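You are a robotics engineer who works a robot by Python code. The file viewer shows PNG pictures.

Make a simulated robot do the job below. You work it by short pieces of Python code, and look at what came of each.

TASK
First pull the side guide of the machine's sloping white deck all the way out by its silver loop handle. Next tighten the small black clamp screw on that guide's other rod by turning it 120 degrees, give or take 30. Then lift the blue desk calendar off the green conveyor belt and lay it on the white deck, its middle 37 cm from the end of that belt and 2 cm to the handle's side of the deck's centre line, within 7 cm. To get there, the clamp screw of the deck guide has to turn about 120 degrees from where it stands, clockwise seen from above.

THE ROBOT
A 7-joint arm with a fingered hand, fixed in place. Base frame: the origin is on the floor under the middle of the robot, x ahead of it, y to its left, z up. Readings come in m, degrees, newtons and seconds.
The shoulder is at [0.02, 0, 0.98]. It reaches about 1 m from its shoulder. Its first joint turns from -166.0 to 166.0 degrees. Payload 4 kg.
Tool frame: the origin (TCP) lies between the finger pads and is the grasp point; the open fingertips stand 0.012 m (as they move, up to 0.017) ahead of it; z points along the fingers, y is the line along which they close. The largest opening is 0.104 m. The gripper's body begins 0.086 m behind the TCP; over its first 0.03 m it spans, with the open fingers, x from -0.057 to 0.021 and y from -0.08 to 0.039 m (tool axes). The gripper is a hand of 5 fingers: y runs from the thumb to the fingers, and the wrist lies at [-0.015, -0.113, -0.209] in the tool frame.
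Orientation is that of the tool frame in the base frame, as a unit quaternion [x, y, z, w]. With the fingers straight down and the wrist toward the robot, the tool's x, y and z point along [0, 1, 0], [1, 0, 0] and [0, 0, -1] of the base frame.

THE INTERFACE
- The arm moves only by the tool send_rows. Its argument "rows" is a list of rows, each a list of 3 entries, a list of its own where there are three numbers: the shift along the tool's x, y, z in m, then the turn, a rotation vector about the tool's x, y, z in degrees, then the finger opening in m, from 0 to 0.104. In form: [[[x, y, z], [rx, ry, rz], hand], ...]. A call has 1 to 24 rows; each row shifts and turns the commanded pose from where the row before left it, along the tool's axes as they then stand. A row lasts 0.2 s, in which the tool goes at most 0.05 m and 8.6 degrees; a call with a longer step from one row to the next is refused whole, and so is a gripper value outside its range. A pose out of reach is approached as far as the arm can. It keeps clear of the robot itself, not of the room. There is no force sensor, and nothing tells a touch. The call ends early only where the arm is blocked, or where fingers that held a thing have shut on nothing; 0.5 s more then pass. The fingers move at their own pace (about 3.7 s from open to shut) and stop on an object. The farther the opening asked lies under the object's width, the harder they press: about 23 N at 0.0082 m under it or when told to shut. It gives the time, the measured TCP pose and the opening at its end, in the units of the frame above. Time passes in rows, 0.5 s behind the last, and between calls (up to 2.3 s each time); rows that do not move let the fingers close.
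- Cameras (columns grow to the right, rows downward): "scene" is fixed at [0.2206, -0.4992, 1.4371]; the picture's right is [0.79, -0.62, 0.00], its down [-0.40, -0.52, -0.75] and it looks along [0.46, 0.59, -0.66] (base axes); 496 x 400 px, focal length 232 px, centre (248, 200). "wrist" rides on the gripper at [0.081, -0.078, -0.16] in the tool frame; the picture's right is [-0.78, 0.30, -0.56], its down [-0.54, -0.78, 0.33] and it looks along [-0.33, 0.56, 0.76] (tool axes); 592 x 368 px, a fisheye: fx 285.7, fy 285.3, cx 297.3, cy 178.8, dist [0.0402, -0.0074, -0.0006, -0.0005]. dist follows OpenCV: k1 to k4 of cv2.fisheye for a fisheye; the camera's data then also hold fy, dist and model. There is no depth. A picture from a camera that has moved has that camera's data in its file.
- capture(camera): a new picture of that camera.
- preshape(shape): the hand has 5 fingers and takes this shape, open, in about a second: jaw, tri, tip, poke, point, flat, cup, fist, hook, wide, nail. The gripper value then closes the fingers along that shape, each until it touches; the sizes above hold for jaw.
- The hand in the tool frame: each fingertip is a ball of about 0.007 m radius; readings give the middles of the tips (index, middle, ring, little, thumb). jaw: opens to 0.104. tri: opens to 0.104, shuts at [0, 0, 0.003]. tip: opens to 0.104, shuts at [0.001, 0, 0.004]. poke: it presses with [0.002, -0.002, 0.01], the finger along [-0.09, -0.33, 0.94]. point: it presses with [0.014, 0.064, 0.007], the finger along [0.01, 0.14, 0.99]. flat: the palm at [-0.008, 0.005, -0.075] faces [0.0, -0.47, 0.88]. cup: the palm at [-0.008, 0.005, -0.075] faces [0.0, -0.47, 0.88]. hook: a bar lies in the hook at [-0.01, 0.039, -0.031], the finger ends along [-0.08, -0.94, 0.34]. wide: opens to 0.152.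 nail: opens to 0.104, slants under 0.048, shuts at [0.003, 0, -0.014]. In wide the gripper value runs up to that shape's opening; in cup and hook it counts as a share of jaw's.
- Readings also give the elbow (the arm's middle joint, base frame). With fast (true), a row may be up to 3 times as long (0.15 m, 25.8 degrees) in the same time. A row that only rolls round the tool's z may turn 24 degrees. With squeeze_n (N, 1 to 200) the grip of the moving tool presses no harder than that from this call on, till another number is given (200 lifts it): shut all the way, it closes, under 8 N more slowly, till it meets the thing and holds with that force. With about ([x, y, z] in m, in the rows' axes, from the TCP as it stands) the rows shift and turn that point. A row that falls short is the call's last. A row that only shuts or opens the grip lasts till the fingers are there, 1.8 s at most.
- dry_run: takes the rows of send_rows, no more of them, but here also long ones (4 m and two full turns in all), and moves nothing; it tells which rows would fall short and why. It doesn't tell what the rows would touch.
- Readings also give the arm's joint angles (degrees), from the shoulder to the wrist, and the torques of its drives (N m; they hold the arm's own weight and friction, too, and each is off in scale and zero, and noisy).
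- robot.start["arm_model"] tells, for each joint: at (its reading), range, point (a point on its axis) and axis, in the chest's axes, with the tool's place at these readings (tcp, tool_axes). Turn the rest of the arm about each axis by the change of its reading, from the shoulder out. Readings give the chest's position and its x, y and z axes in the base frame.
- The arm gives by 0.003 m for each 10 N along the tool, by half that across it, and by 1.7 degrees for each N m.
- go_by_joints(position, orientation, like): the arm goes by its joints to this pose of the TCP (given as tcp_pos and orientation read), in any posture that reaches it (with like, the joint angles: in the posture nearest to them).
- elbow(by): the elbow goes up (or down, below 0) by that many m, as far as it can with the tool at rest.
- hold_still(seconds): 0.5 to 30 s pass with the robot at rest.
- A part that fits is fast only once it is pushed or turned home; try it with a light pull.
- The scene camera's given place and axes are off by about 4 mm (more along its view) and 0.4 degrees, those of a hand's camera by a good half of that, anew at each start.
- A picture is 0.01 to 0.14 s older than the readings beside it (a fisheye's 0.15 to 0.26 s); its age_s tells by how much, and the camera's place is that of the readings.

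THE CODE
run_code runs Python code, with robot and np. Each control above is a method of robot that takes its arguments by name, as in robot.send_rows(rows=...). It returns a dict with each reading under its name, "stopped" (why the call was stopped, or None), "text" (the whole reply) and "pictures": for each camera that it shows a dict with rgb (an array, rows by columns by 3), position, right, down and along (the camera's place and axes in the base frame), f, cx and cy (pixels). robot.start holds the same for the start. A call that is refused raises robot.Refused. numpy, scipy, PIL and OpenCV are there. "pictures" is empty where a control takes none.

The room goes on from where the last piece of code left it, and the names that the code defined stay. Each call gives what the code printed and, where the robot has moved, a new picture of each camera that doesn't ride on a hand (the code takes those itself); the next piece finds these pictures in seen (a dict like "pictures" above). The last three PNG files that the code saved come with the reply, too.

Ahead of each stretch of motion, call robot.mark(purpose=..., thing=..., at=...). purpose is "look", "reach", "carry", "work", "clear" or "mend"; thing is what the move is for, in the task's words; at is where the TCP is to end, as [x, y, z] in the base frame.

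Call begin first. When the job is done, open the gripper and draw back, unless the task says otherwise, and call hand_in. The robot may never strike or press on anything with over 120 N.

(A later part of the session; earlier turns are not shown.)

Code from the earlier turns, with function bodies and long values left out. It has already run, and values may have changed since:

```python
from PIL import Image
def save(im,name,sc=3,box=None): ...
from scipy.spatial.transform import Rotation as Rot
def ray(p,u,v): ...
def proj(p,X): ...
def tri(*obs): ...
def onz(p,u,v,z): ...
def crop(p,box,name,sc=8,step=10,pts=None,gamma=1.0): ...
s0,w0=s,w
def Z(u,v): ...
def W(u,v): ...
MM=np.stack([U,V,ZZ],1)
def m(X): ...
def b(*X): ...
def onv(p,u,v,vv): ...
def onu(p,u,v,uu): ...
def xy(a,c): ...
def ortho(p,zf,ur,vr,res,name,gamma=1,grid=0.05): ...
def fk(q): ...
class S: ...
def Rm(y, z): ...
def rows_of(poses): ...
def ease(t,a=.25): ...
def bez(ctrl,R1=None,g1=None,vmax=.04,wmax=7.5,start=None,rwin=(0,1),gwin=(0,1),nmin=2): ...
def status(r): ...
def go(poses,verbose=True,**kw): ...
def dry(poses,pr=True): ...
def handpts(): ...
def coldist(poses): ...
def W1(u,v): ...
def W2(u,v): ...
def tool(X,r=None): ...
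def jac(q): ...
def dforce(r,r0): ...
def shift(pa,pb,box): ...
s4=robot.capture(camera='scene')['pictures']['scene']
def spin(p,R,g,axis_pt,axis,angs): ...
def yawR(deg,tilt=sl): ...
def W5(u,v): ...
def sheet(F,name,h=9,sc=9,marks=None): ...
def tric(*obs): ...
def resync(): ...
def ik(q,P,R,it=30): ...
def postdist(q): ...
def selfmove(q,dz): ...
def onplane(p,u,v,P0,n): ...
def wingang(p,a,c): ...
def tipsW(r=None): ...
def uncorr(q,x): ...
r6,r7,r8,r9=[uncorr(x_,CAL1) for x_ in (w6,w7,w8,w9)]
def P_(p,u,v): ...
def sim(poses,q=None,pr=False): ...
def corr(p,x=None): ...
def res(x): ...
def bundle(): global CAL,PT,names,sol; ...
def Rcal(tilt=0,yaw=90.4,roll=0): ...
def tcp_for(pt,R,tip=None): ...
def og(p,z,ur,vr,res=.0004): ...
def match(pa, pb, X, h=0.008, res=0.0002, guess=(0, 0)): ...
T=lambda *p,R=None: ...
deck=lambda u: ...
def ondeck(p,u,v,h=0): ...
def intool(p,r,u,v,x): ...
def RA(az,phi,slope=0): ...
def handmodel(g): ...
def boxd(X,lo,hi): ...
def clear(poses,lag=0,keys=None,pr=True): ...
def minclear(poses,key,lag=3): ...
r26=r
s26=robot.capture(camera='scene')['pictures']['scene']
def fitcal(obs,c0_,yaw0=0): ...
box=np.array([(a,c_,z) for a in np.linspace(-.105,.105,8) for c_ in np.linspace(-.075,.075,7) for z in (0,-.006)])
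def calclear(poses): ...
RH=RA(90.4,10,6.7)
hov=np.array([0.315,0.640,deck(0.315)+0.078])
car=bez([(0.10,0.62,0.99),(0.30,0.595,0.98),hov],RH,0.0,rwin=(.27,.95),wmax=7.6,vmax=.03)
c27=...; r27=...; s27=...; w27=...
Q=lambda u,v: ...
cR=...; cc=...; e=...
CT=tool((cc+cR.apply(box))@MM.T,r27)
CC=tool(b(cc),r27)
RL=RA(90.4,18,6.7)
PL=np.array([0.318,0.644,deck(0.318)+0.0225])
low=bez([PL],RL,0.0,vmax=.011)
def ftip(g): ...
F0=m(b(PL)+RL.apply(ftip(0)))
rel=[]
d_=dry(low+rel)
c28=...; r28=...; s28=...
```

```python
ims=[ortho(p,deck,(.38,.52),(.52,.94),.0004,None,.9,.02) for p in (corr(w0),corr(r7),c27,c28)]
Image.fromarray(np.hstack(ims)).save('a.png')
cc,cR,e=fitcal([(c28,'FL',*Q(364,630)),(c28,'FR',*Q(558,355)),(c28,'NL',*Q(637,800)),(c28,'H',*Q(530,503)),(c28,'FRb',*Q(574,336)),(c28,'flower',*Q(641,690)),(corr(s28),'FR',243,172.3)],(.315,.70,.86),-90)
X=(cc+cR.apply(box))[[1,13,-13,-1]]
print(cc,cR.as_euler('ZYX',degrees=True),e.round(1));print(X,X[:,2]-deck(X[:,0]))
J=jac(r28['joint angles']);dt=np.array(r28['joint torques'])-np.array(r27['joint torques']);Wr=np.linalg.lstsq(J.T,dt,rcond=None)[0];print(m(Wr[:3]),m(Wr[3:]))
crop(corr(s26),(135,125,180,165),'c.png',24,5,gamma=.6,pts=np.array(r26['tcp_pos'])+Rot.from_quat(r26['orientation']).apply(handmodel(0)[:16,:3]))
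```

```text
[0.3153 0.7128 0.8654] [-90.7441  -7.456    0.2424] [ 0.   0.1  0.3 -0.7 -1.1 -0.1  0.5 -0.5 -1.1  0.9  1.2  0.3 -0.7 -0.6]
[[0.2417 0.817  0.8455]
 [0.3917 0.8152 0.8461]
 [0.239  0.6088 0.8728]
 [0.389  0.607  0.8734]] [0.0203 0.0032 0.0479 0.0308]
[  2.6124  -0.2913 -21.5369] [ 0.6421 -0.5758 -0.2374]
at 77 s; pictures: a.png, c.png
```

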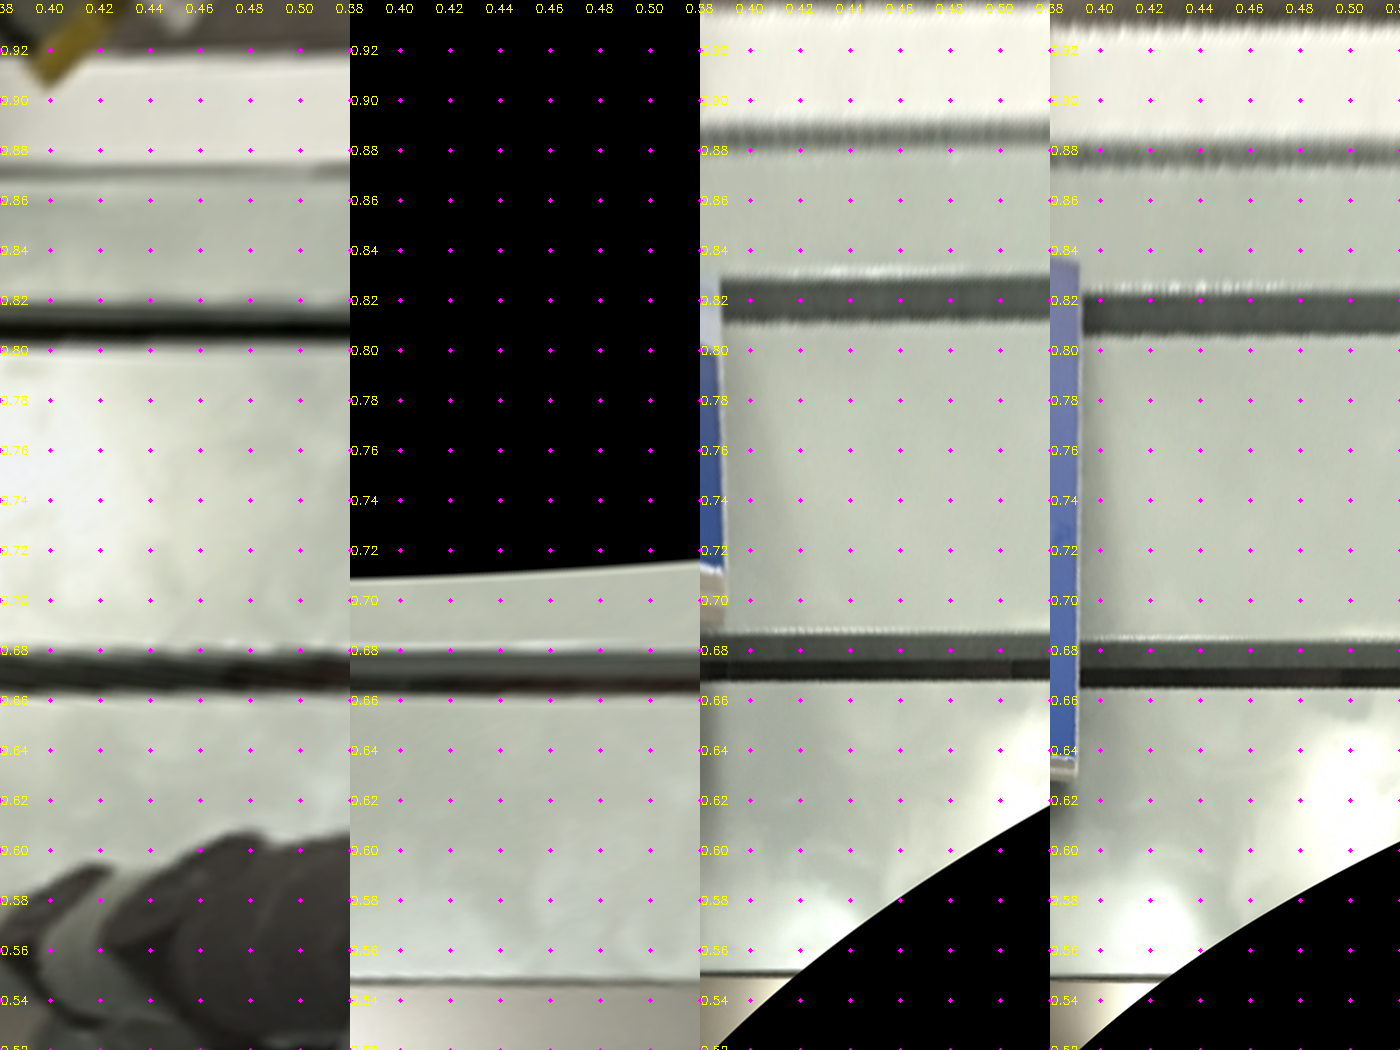

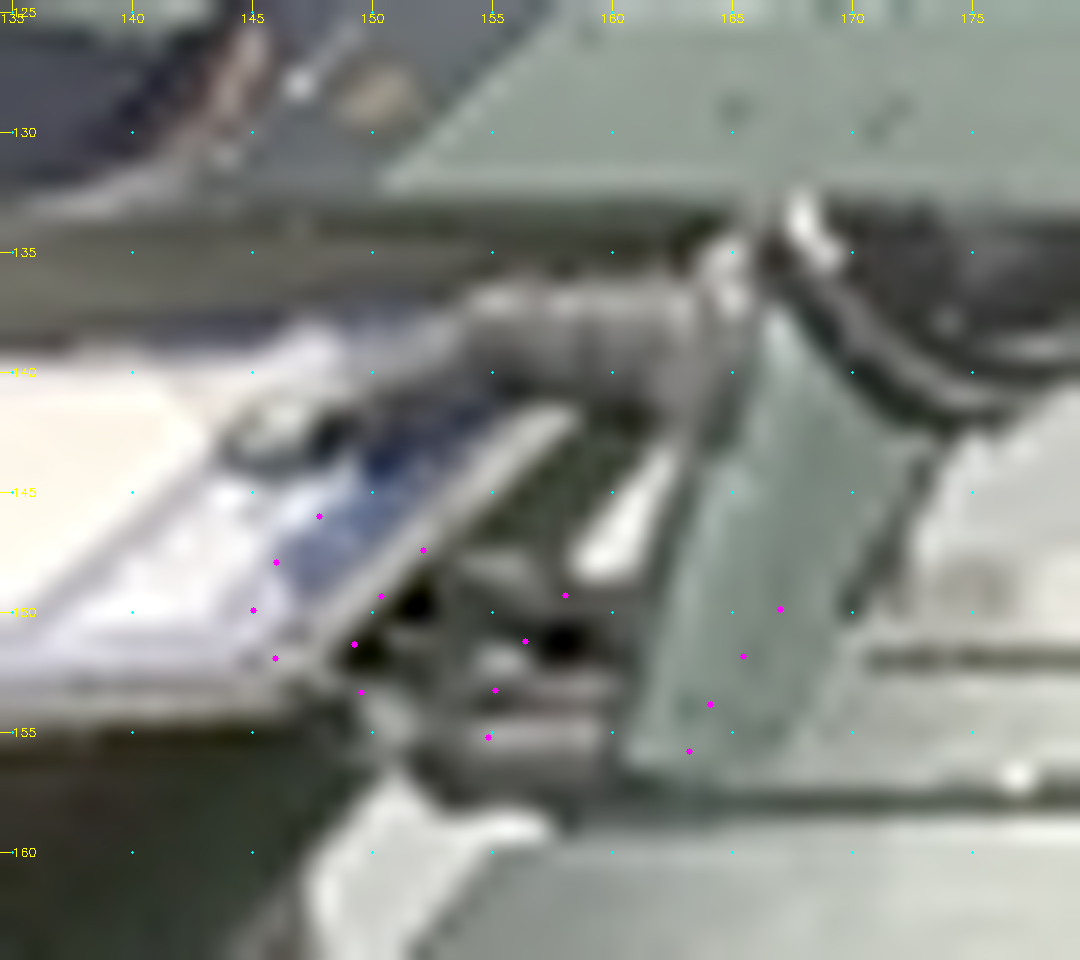

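```python
deck=lambda u:0.814+0.118*(u-0.117)
rel=[(b(PL+(0,0,0.011)),RA(90.4,19,6.7),0.006)]
for g,phi,dv,h in [(.012,21,0,.023),(.017,24,.001,.021),(.022,28,.003,.018),(.027,32,.007,.015),(.032,37,.012,.013),(.037,42,.018,.012),(.042,46,.024,.011),(.047,50,.030,.0105),(.052,52,.036,.010),(.056,53,.041,.010),(.06,53,.045,.010),(.06,53,.049,.010),(.06,53,.053,.010),(.06,53,.058,.010),(.06,53,.063,.010)]:
    R=RA(90.4,phi,6.7);rel.append((b(F0[0],F0[1]-dv,deck(F0[0])+h)-R.apply(ftip(g)),R,g))
d_=dry(rel)
if 'every row' in d_['text']:
    robot.mark(purpose='clear',thing='blue desk calendar',at=rel[-1][0].tolist())
    r=go(rel);print(r['text'],m(tipsW()),dforce(r,r27).round(1));r29=r
    w29=robot.capture(camera='wrist')['pictures']['wrist'];c29=corr(w29);s29=robot.capture(camera='scene')['pictures']['scene']
    crop(c29,(0,0,592,368),'a.png',2.5,50);crop(corr(s29),(140,100,270,210),'c.png',9,10,gamma=.7)
    ortho(c29,lambda u:deck(u)+.006,(.14,.48),(.52,.90),.0004,'b.png',.9,.02)
```

```text
every row is in reach
t 80.6 stop None tcp(m) [0.3162 0.6092 0.8734] err mm [0.3 0.  0.4] rot [-0.07 -0.22  0.17] gap 0.0595
t: 80.6
tcp_pos: [0.6544, 0.2072, 0.8734]
orientation: [0.883, -0.343, 0.169, -0.272]
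finger_gap: 0.0595
shape: wide
fingertips: [[0.0056, 0.0364, 0.0042], [-0.0113, 0.0384, 0.0046], [-0.0271, 0.0384, 0.0001], [-0.0418, 0.0406, -0.0124], [0.0001, -0.0374, 0.0027]]
joint angles: [-43.9, 52.1, -45.3, 67.9, 30.9, 69.1, 136.7]
joint torques: [-0.53, -17.31, -4.68, -5.2, -0.2, -0.05, -0.13]
elbow: [0.237, 0.208, 1.2089]
joints allow a turn about the tool's z of: [60.0, -360.0]
chest position: [0.0005, -0.0009, 0.9794]
chest axes: [[1.0, 0.0, 0.0], [0.0, 1.0, 0.0], [0.0, 0.0, 1.0]] [[0.3248 0.5827 0.849 ]
 [0.3082 0.5812 0.8456]
 [0.2921 0.5784 0.8474]
 [0.2766 0.569  0.8544]
 [0.3138 0.6408 0.8936]] [-1.1 -5.7  3.9]
at 81 s; pictures: scene, a.png, c.png, b.png
```

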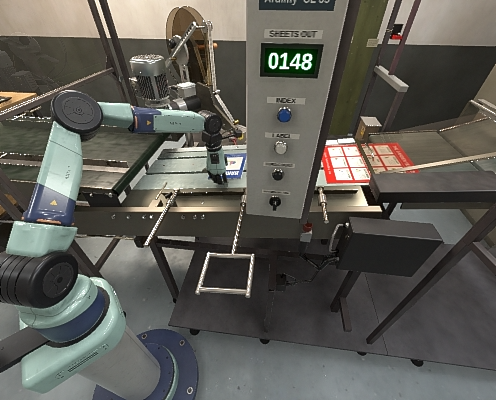

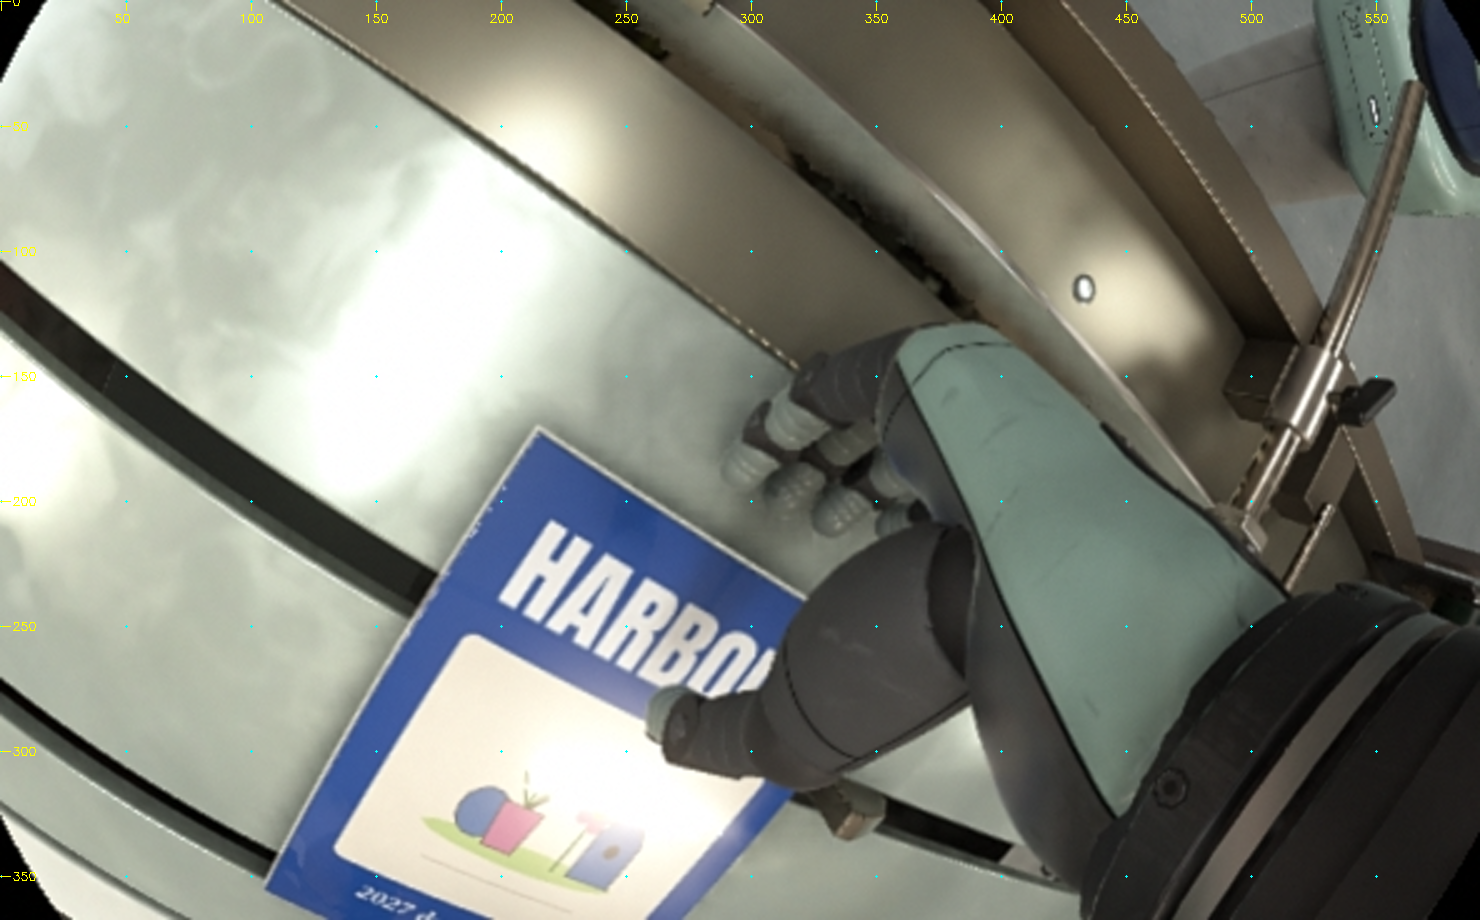

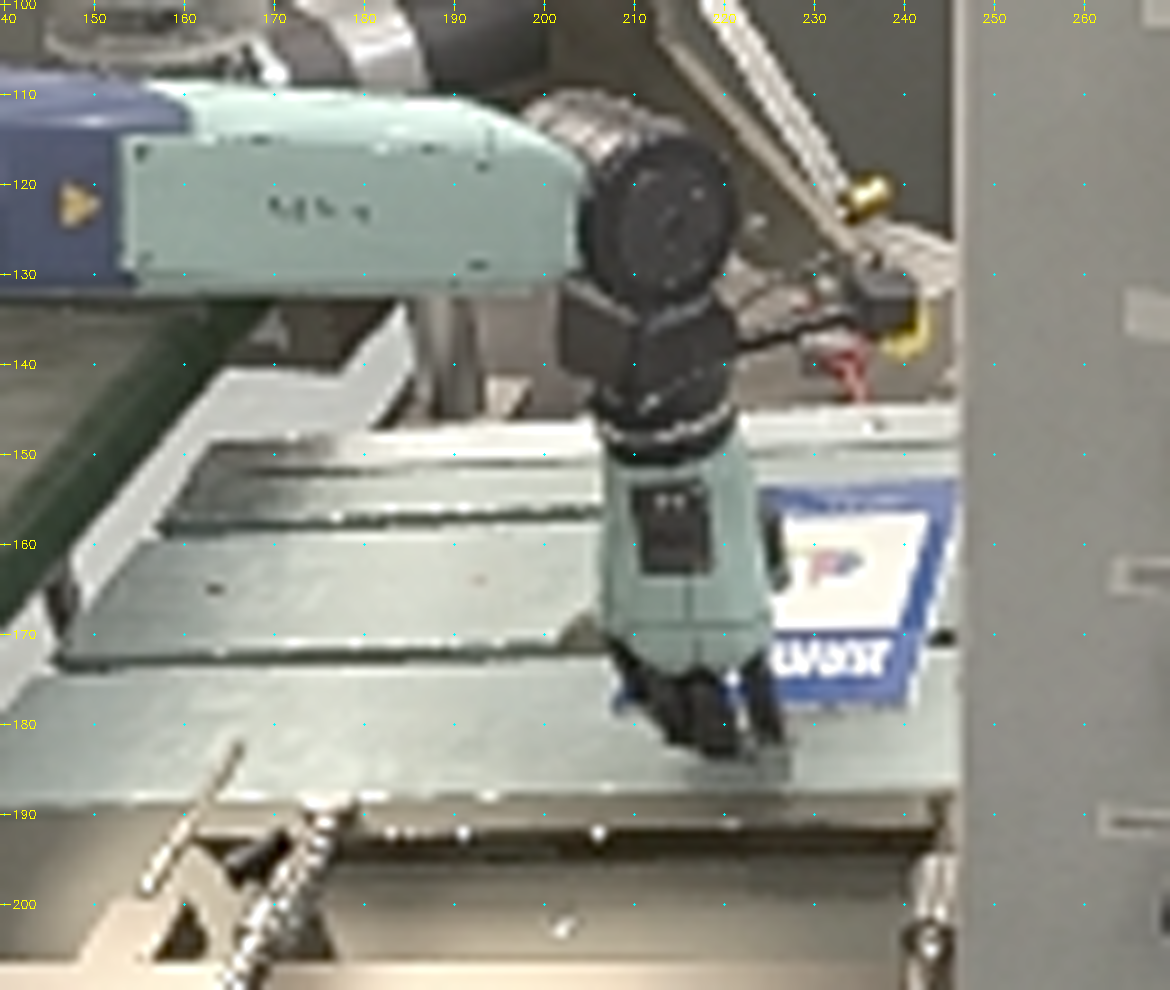

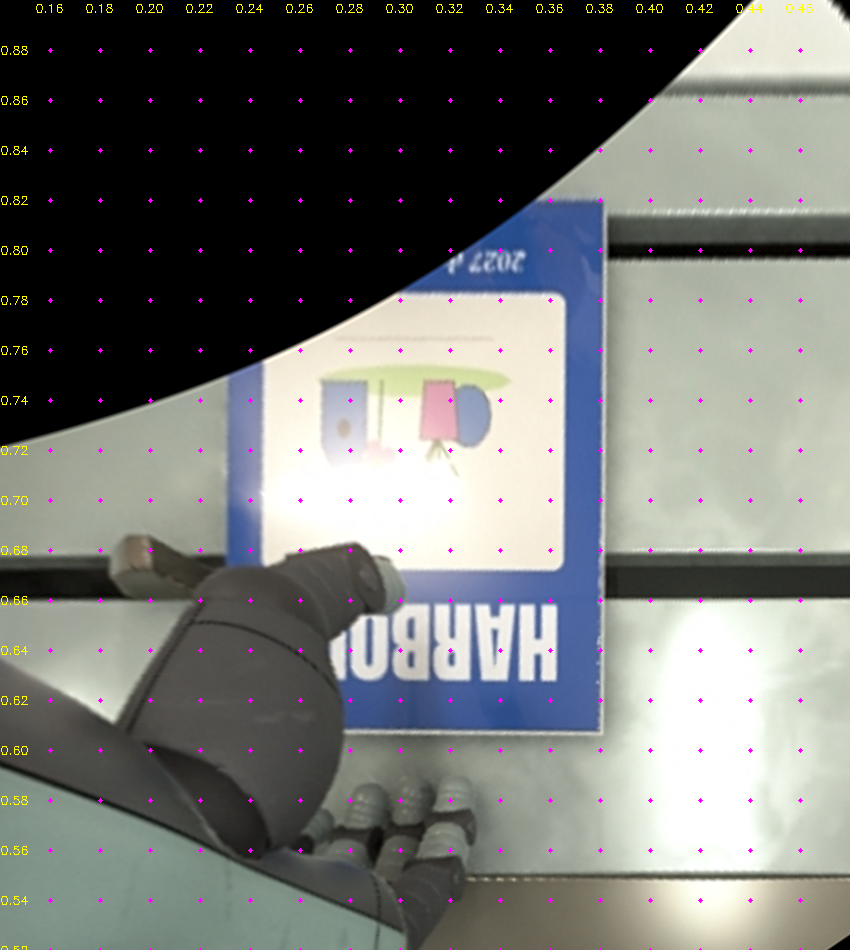

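```python
out=bez([(0.305,0.60,0.98),(0.17,0.50,1.07)],None,0.104,vmax=.035)
q=sim(out);print(coldist(out));d_=dry(out)
if 'every row' in d_['text']:
    robot.mark(purpose='clear',thing='blue desk calendar',at=out[-1][0].tolist())
    r=go(out);print(r['text'])
w30=robot.capture(camera='wrist')['pictures']['wrist'];c30=corr(w30);s30=robot.capture(camera='scene')['pictures']['scene']
print('handle shift px',shift(s4,s30,(240,246,262,266)),'red sheet',shift(s0,s30,(325,142,360,176)))
save(s30['rgb'],'a.png',3);crop(c30,(0,0,592,368),'b.png',2.5,50)
ortho(c30,lambda u:.89+.11*(u-.135),(.08,.19),(.36,.47),.00015,'c.png',.6,.01);
```

```text
min post dist 0.269 end q [-75.  21. -59.  84.  12.  82. 152.] elbow [-0.053  0.132  1.334] wrist [0.128 0.465 1.302]
0.118
every row is in reach
t 83.2 stop None tcp(m) [0.1696 0.4991 1.0709] err mm [-0.4 -0.9  0.9] rot [-0.14 -0.08  0.12] gap 0.1021
t: 83.2
tcp_pos: [0.4728, 0.233, 1.0709]
orientation: [0.883, -0.343, 0.17, -0.271]
finger_gap: 0.1021
shape: wide
fingertips: [[0.0061, 0.0591, 0.0032], [-0.0114, 0.0586, 0.0043], [-0.0274, 0.0602, 0.0007], [-0.0436, 0.0577, -0.0184], [-0.0007, -0.0592, 0.0023]]
joint angles: [-74.5, 20.8, -58.3, 83.8, 11.9, 82.0, 151.7]
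joint torques: [-0.62, -9.19, -3.03, -6.47, -0.23, 0.09, -0.09]
elbow: [0.0581, 0.1308, 1.3347]
joints allow a turn about the tool's z of: [60.0, -300.0]
chest position: [0.0005, -0.0009, 0.9794]
chest axes: [[1.0, 0.0, 0.0], [0.0, 1.0, 0.0], [0.0, 0.0, 1.0]]
handle shift px (array([0.0087, 0.0988], dtype=float32), 0.9962546864774373) red sheet (array([ 0.0016, -0.0022], dtype=float32), 0.999949358448738)
at 83 s; pictures: scene, a.png, b.png, c.png
```

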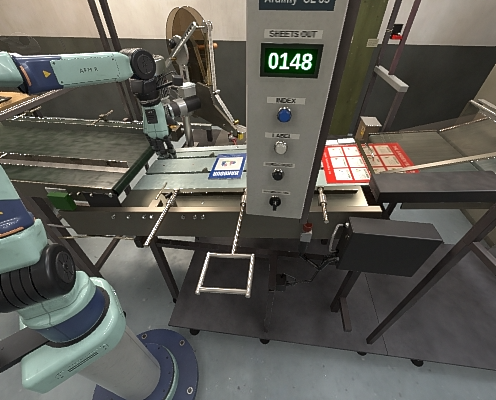

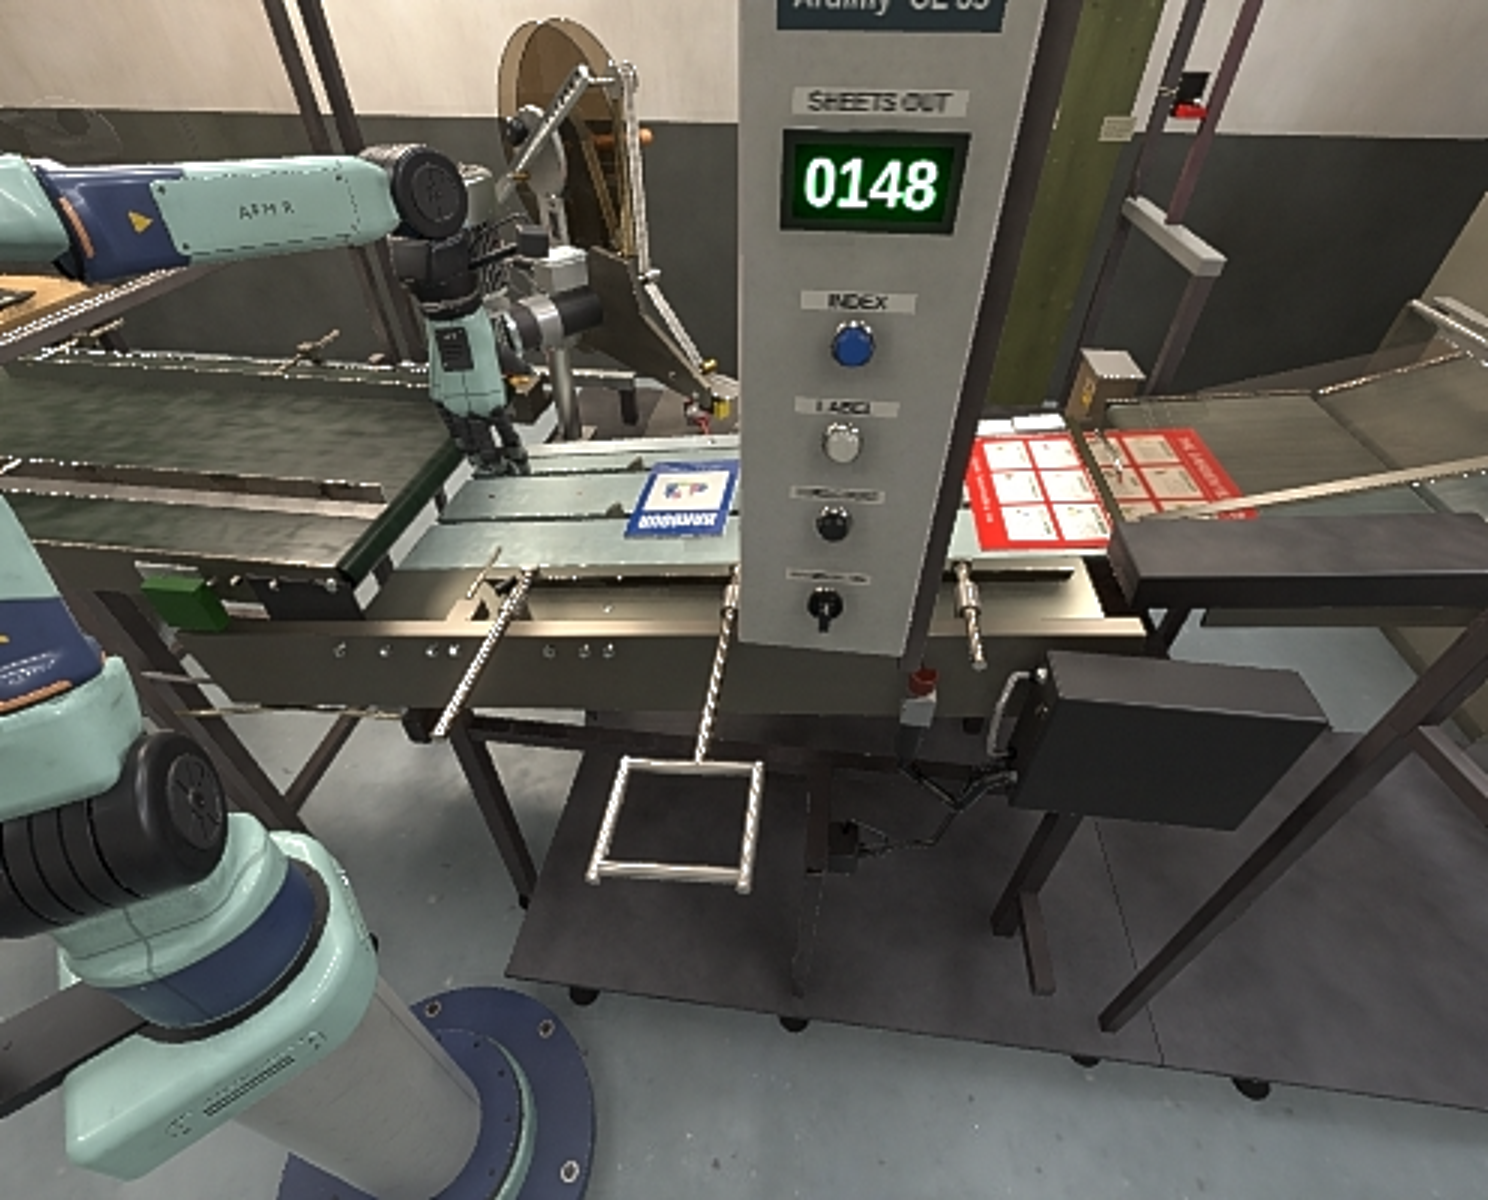

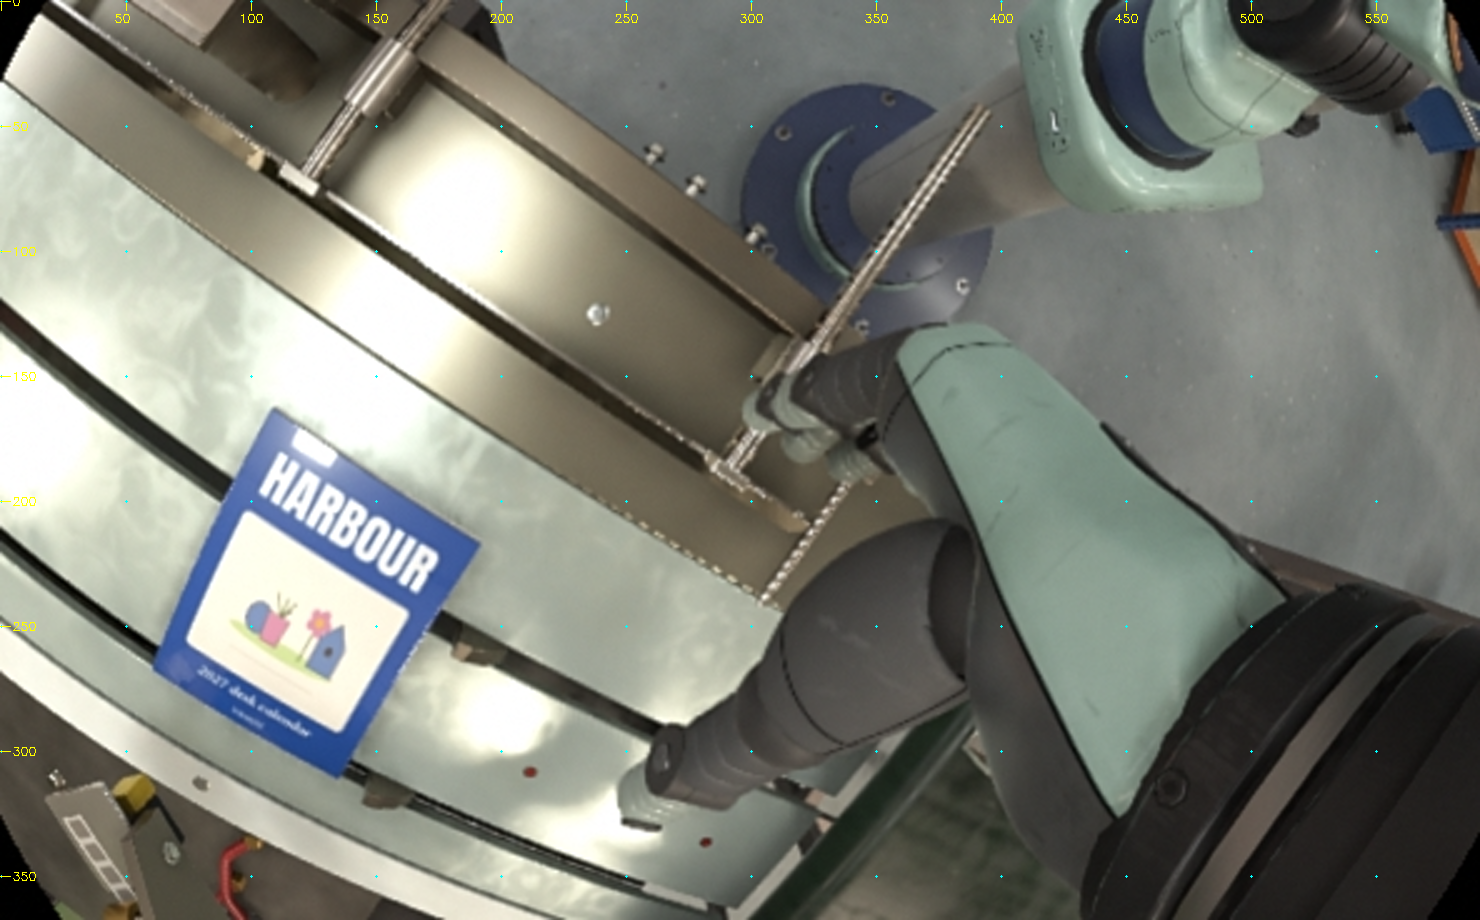

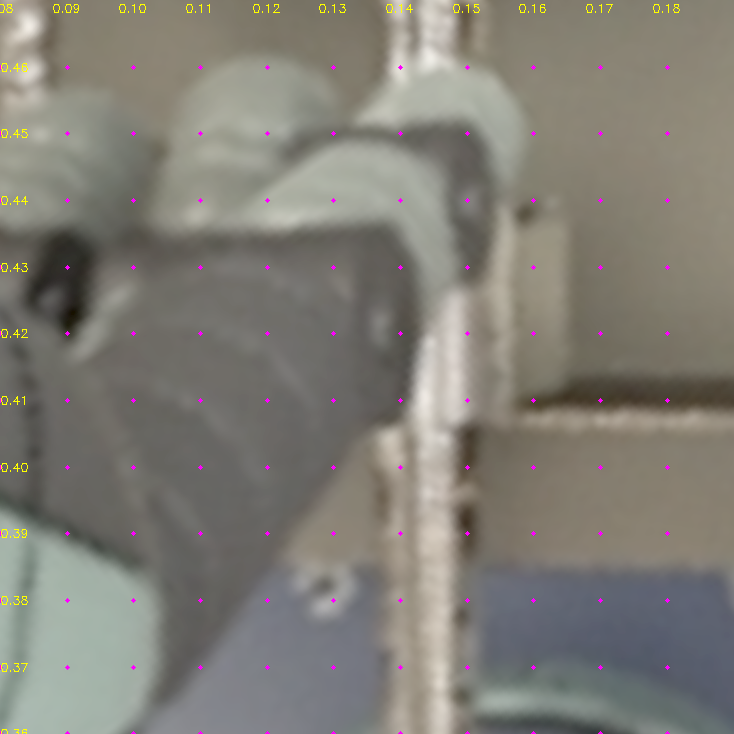

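```python
C4=np.array([ondeck(c30,*Q(*a),.006) for a in [(274,407),(481,543),(339,778),(152,668)]]);print(C4,C4.mean(0),'from belt end',C4.mean(0)[0]+0.066)
print('deck near/far',ondeck(c30,*Q(400,375)),ondeck(c30,*Q(230,772)),ondeck(c30,*Q(205,803)))
ortho(c29,lambda u:.89+.11*(u-.135),(.09,.18),(.375,.465),.00012,'c.png',.6,.01);
```

```text
[[0.3789 0.6083 0.8474]
 [0.2301 0.61   0.8298]
 [0.2316 0.8206 0.83  ]
 [0.3815 0.8198 0.8477]] [0.3055 0.7147 0.8387] from belt end 0.37153057219097113
deck near/far [0.3246 0.551  0.835 ] [0.3033 0.8721 0.8325] [0.3116 0.9154 0.8335]
at 83 s; pictures: c.png
```

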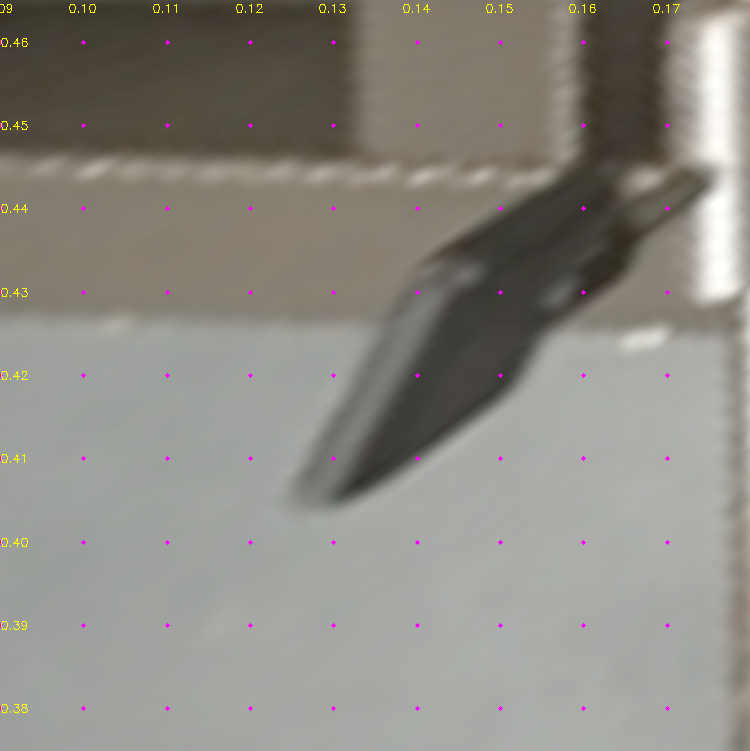

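Request:
hand_in()

```text
Handed in.
```

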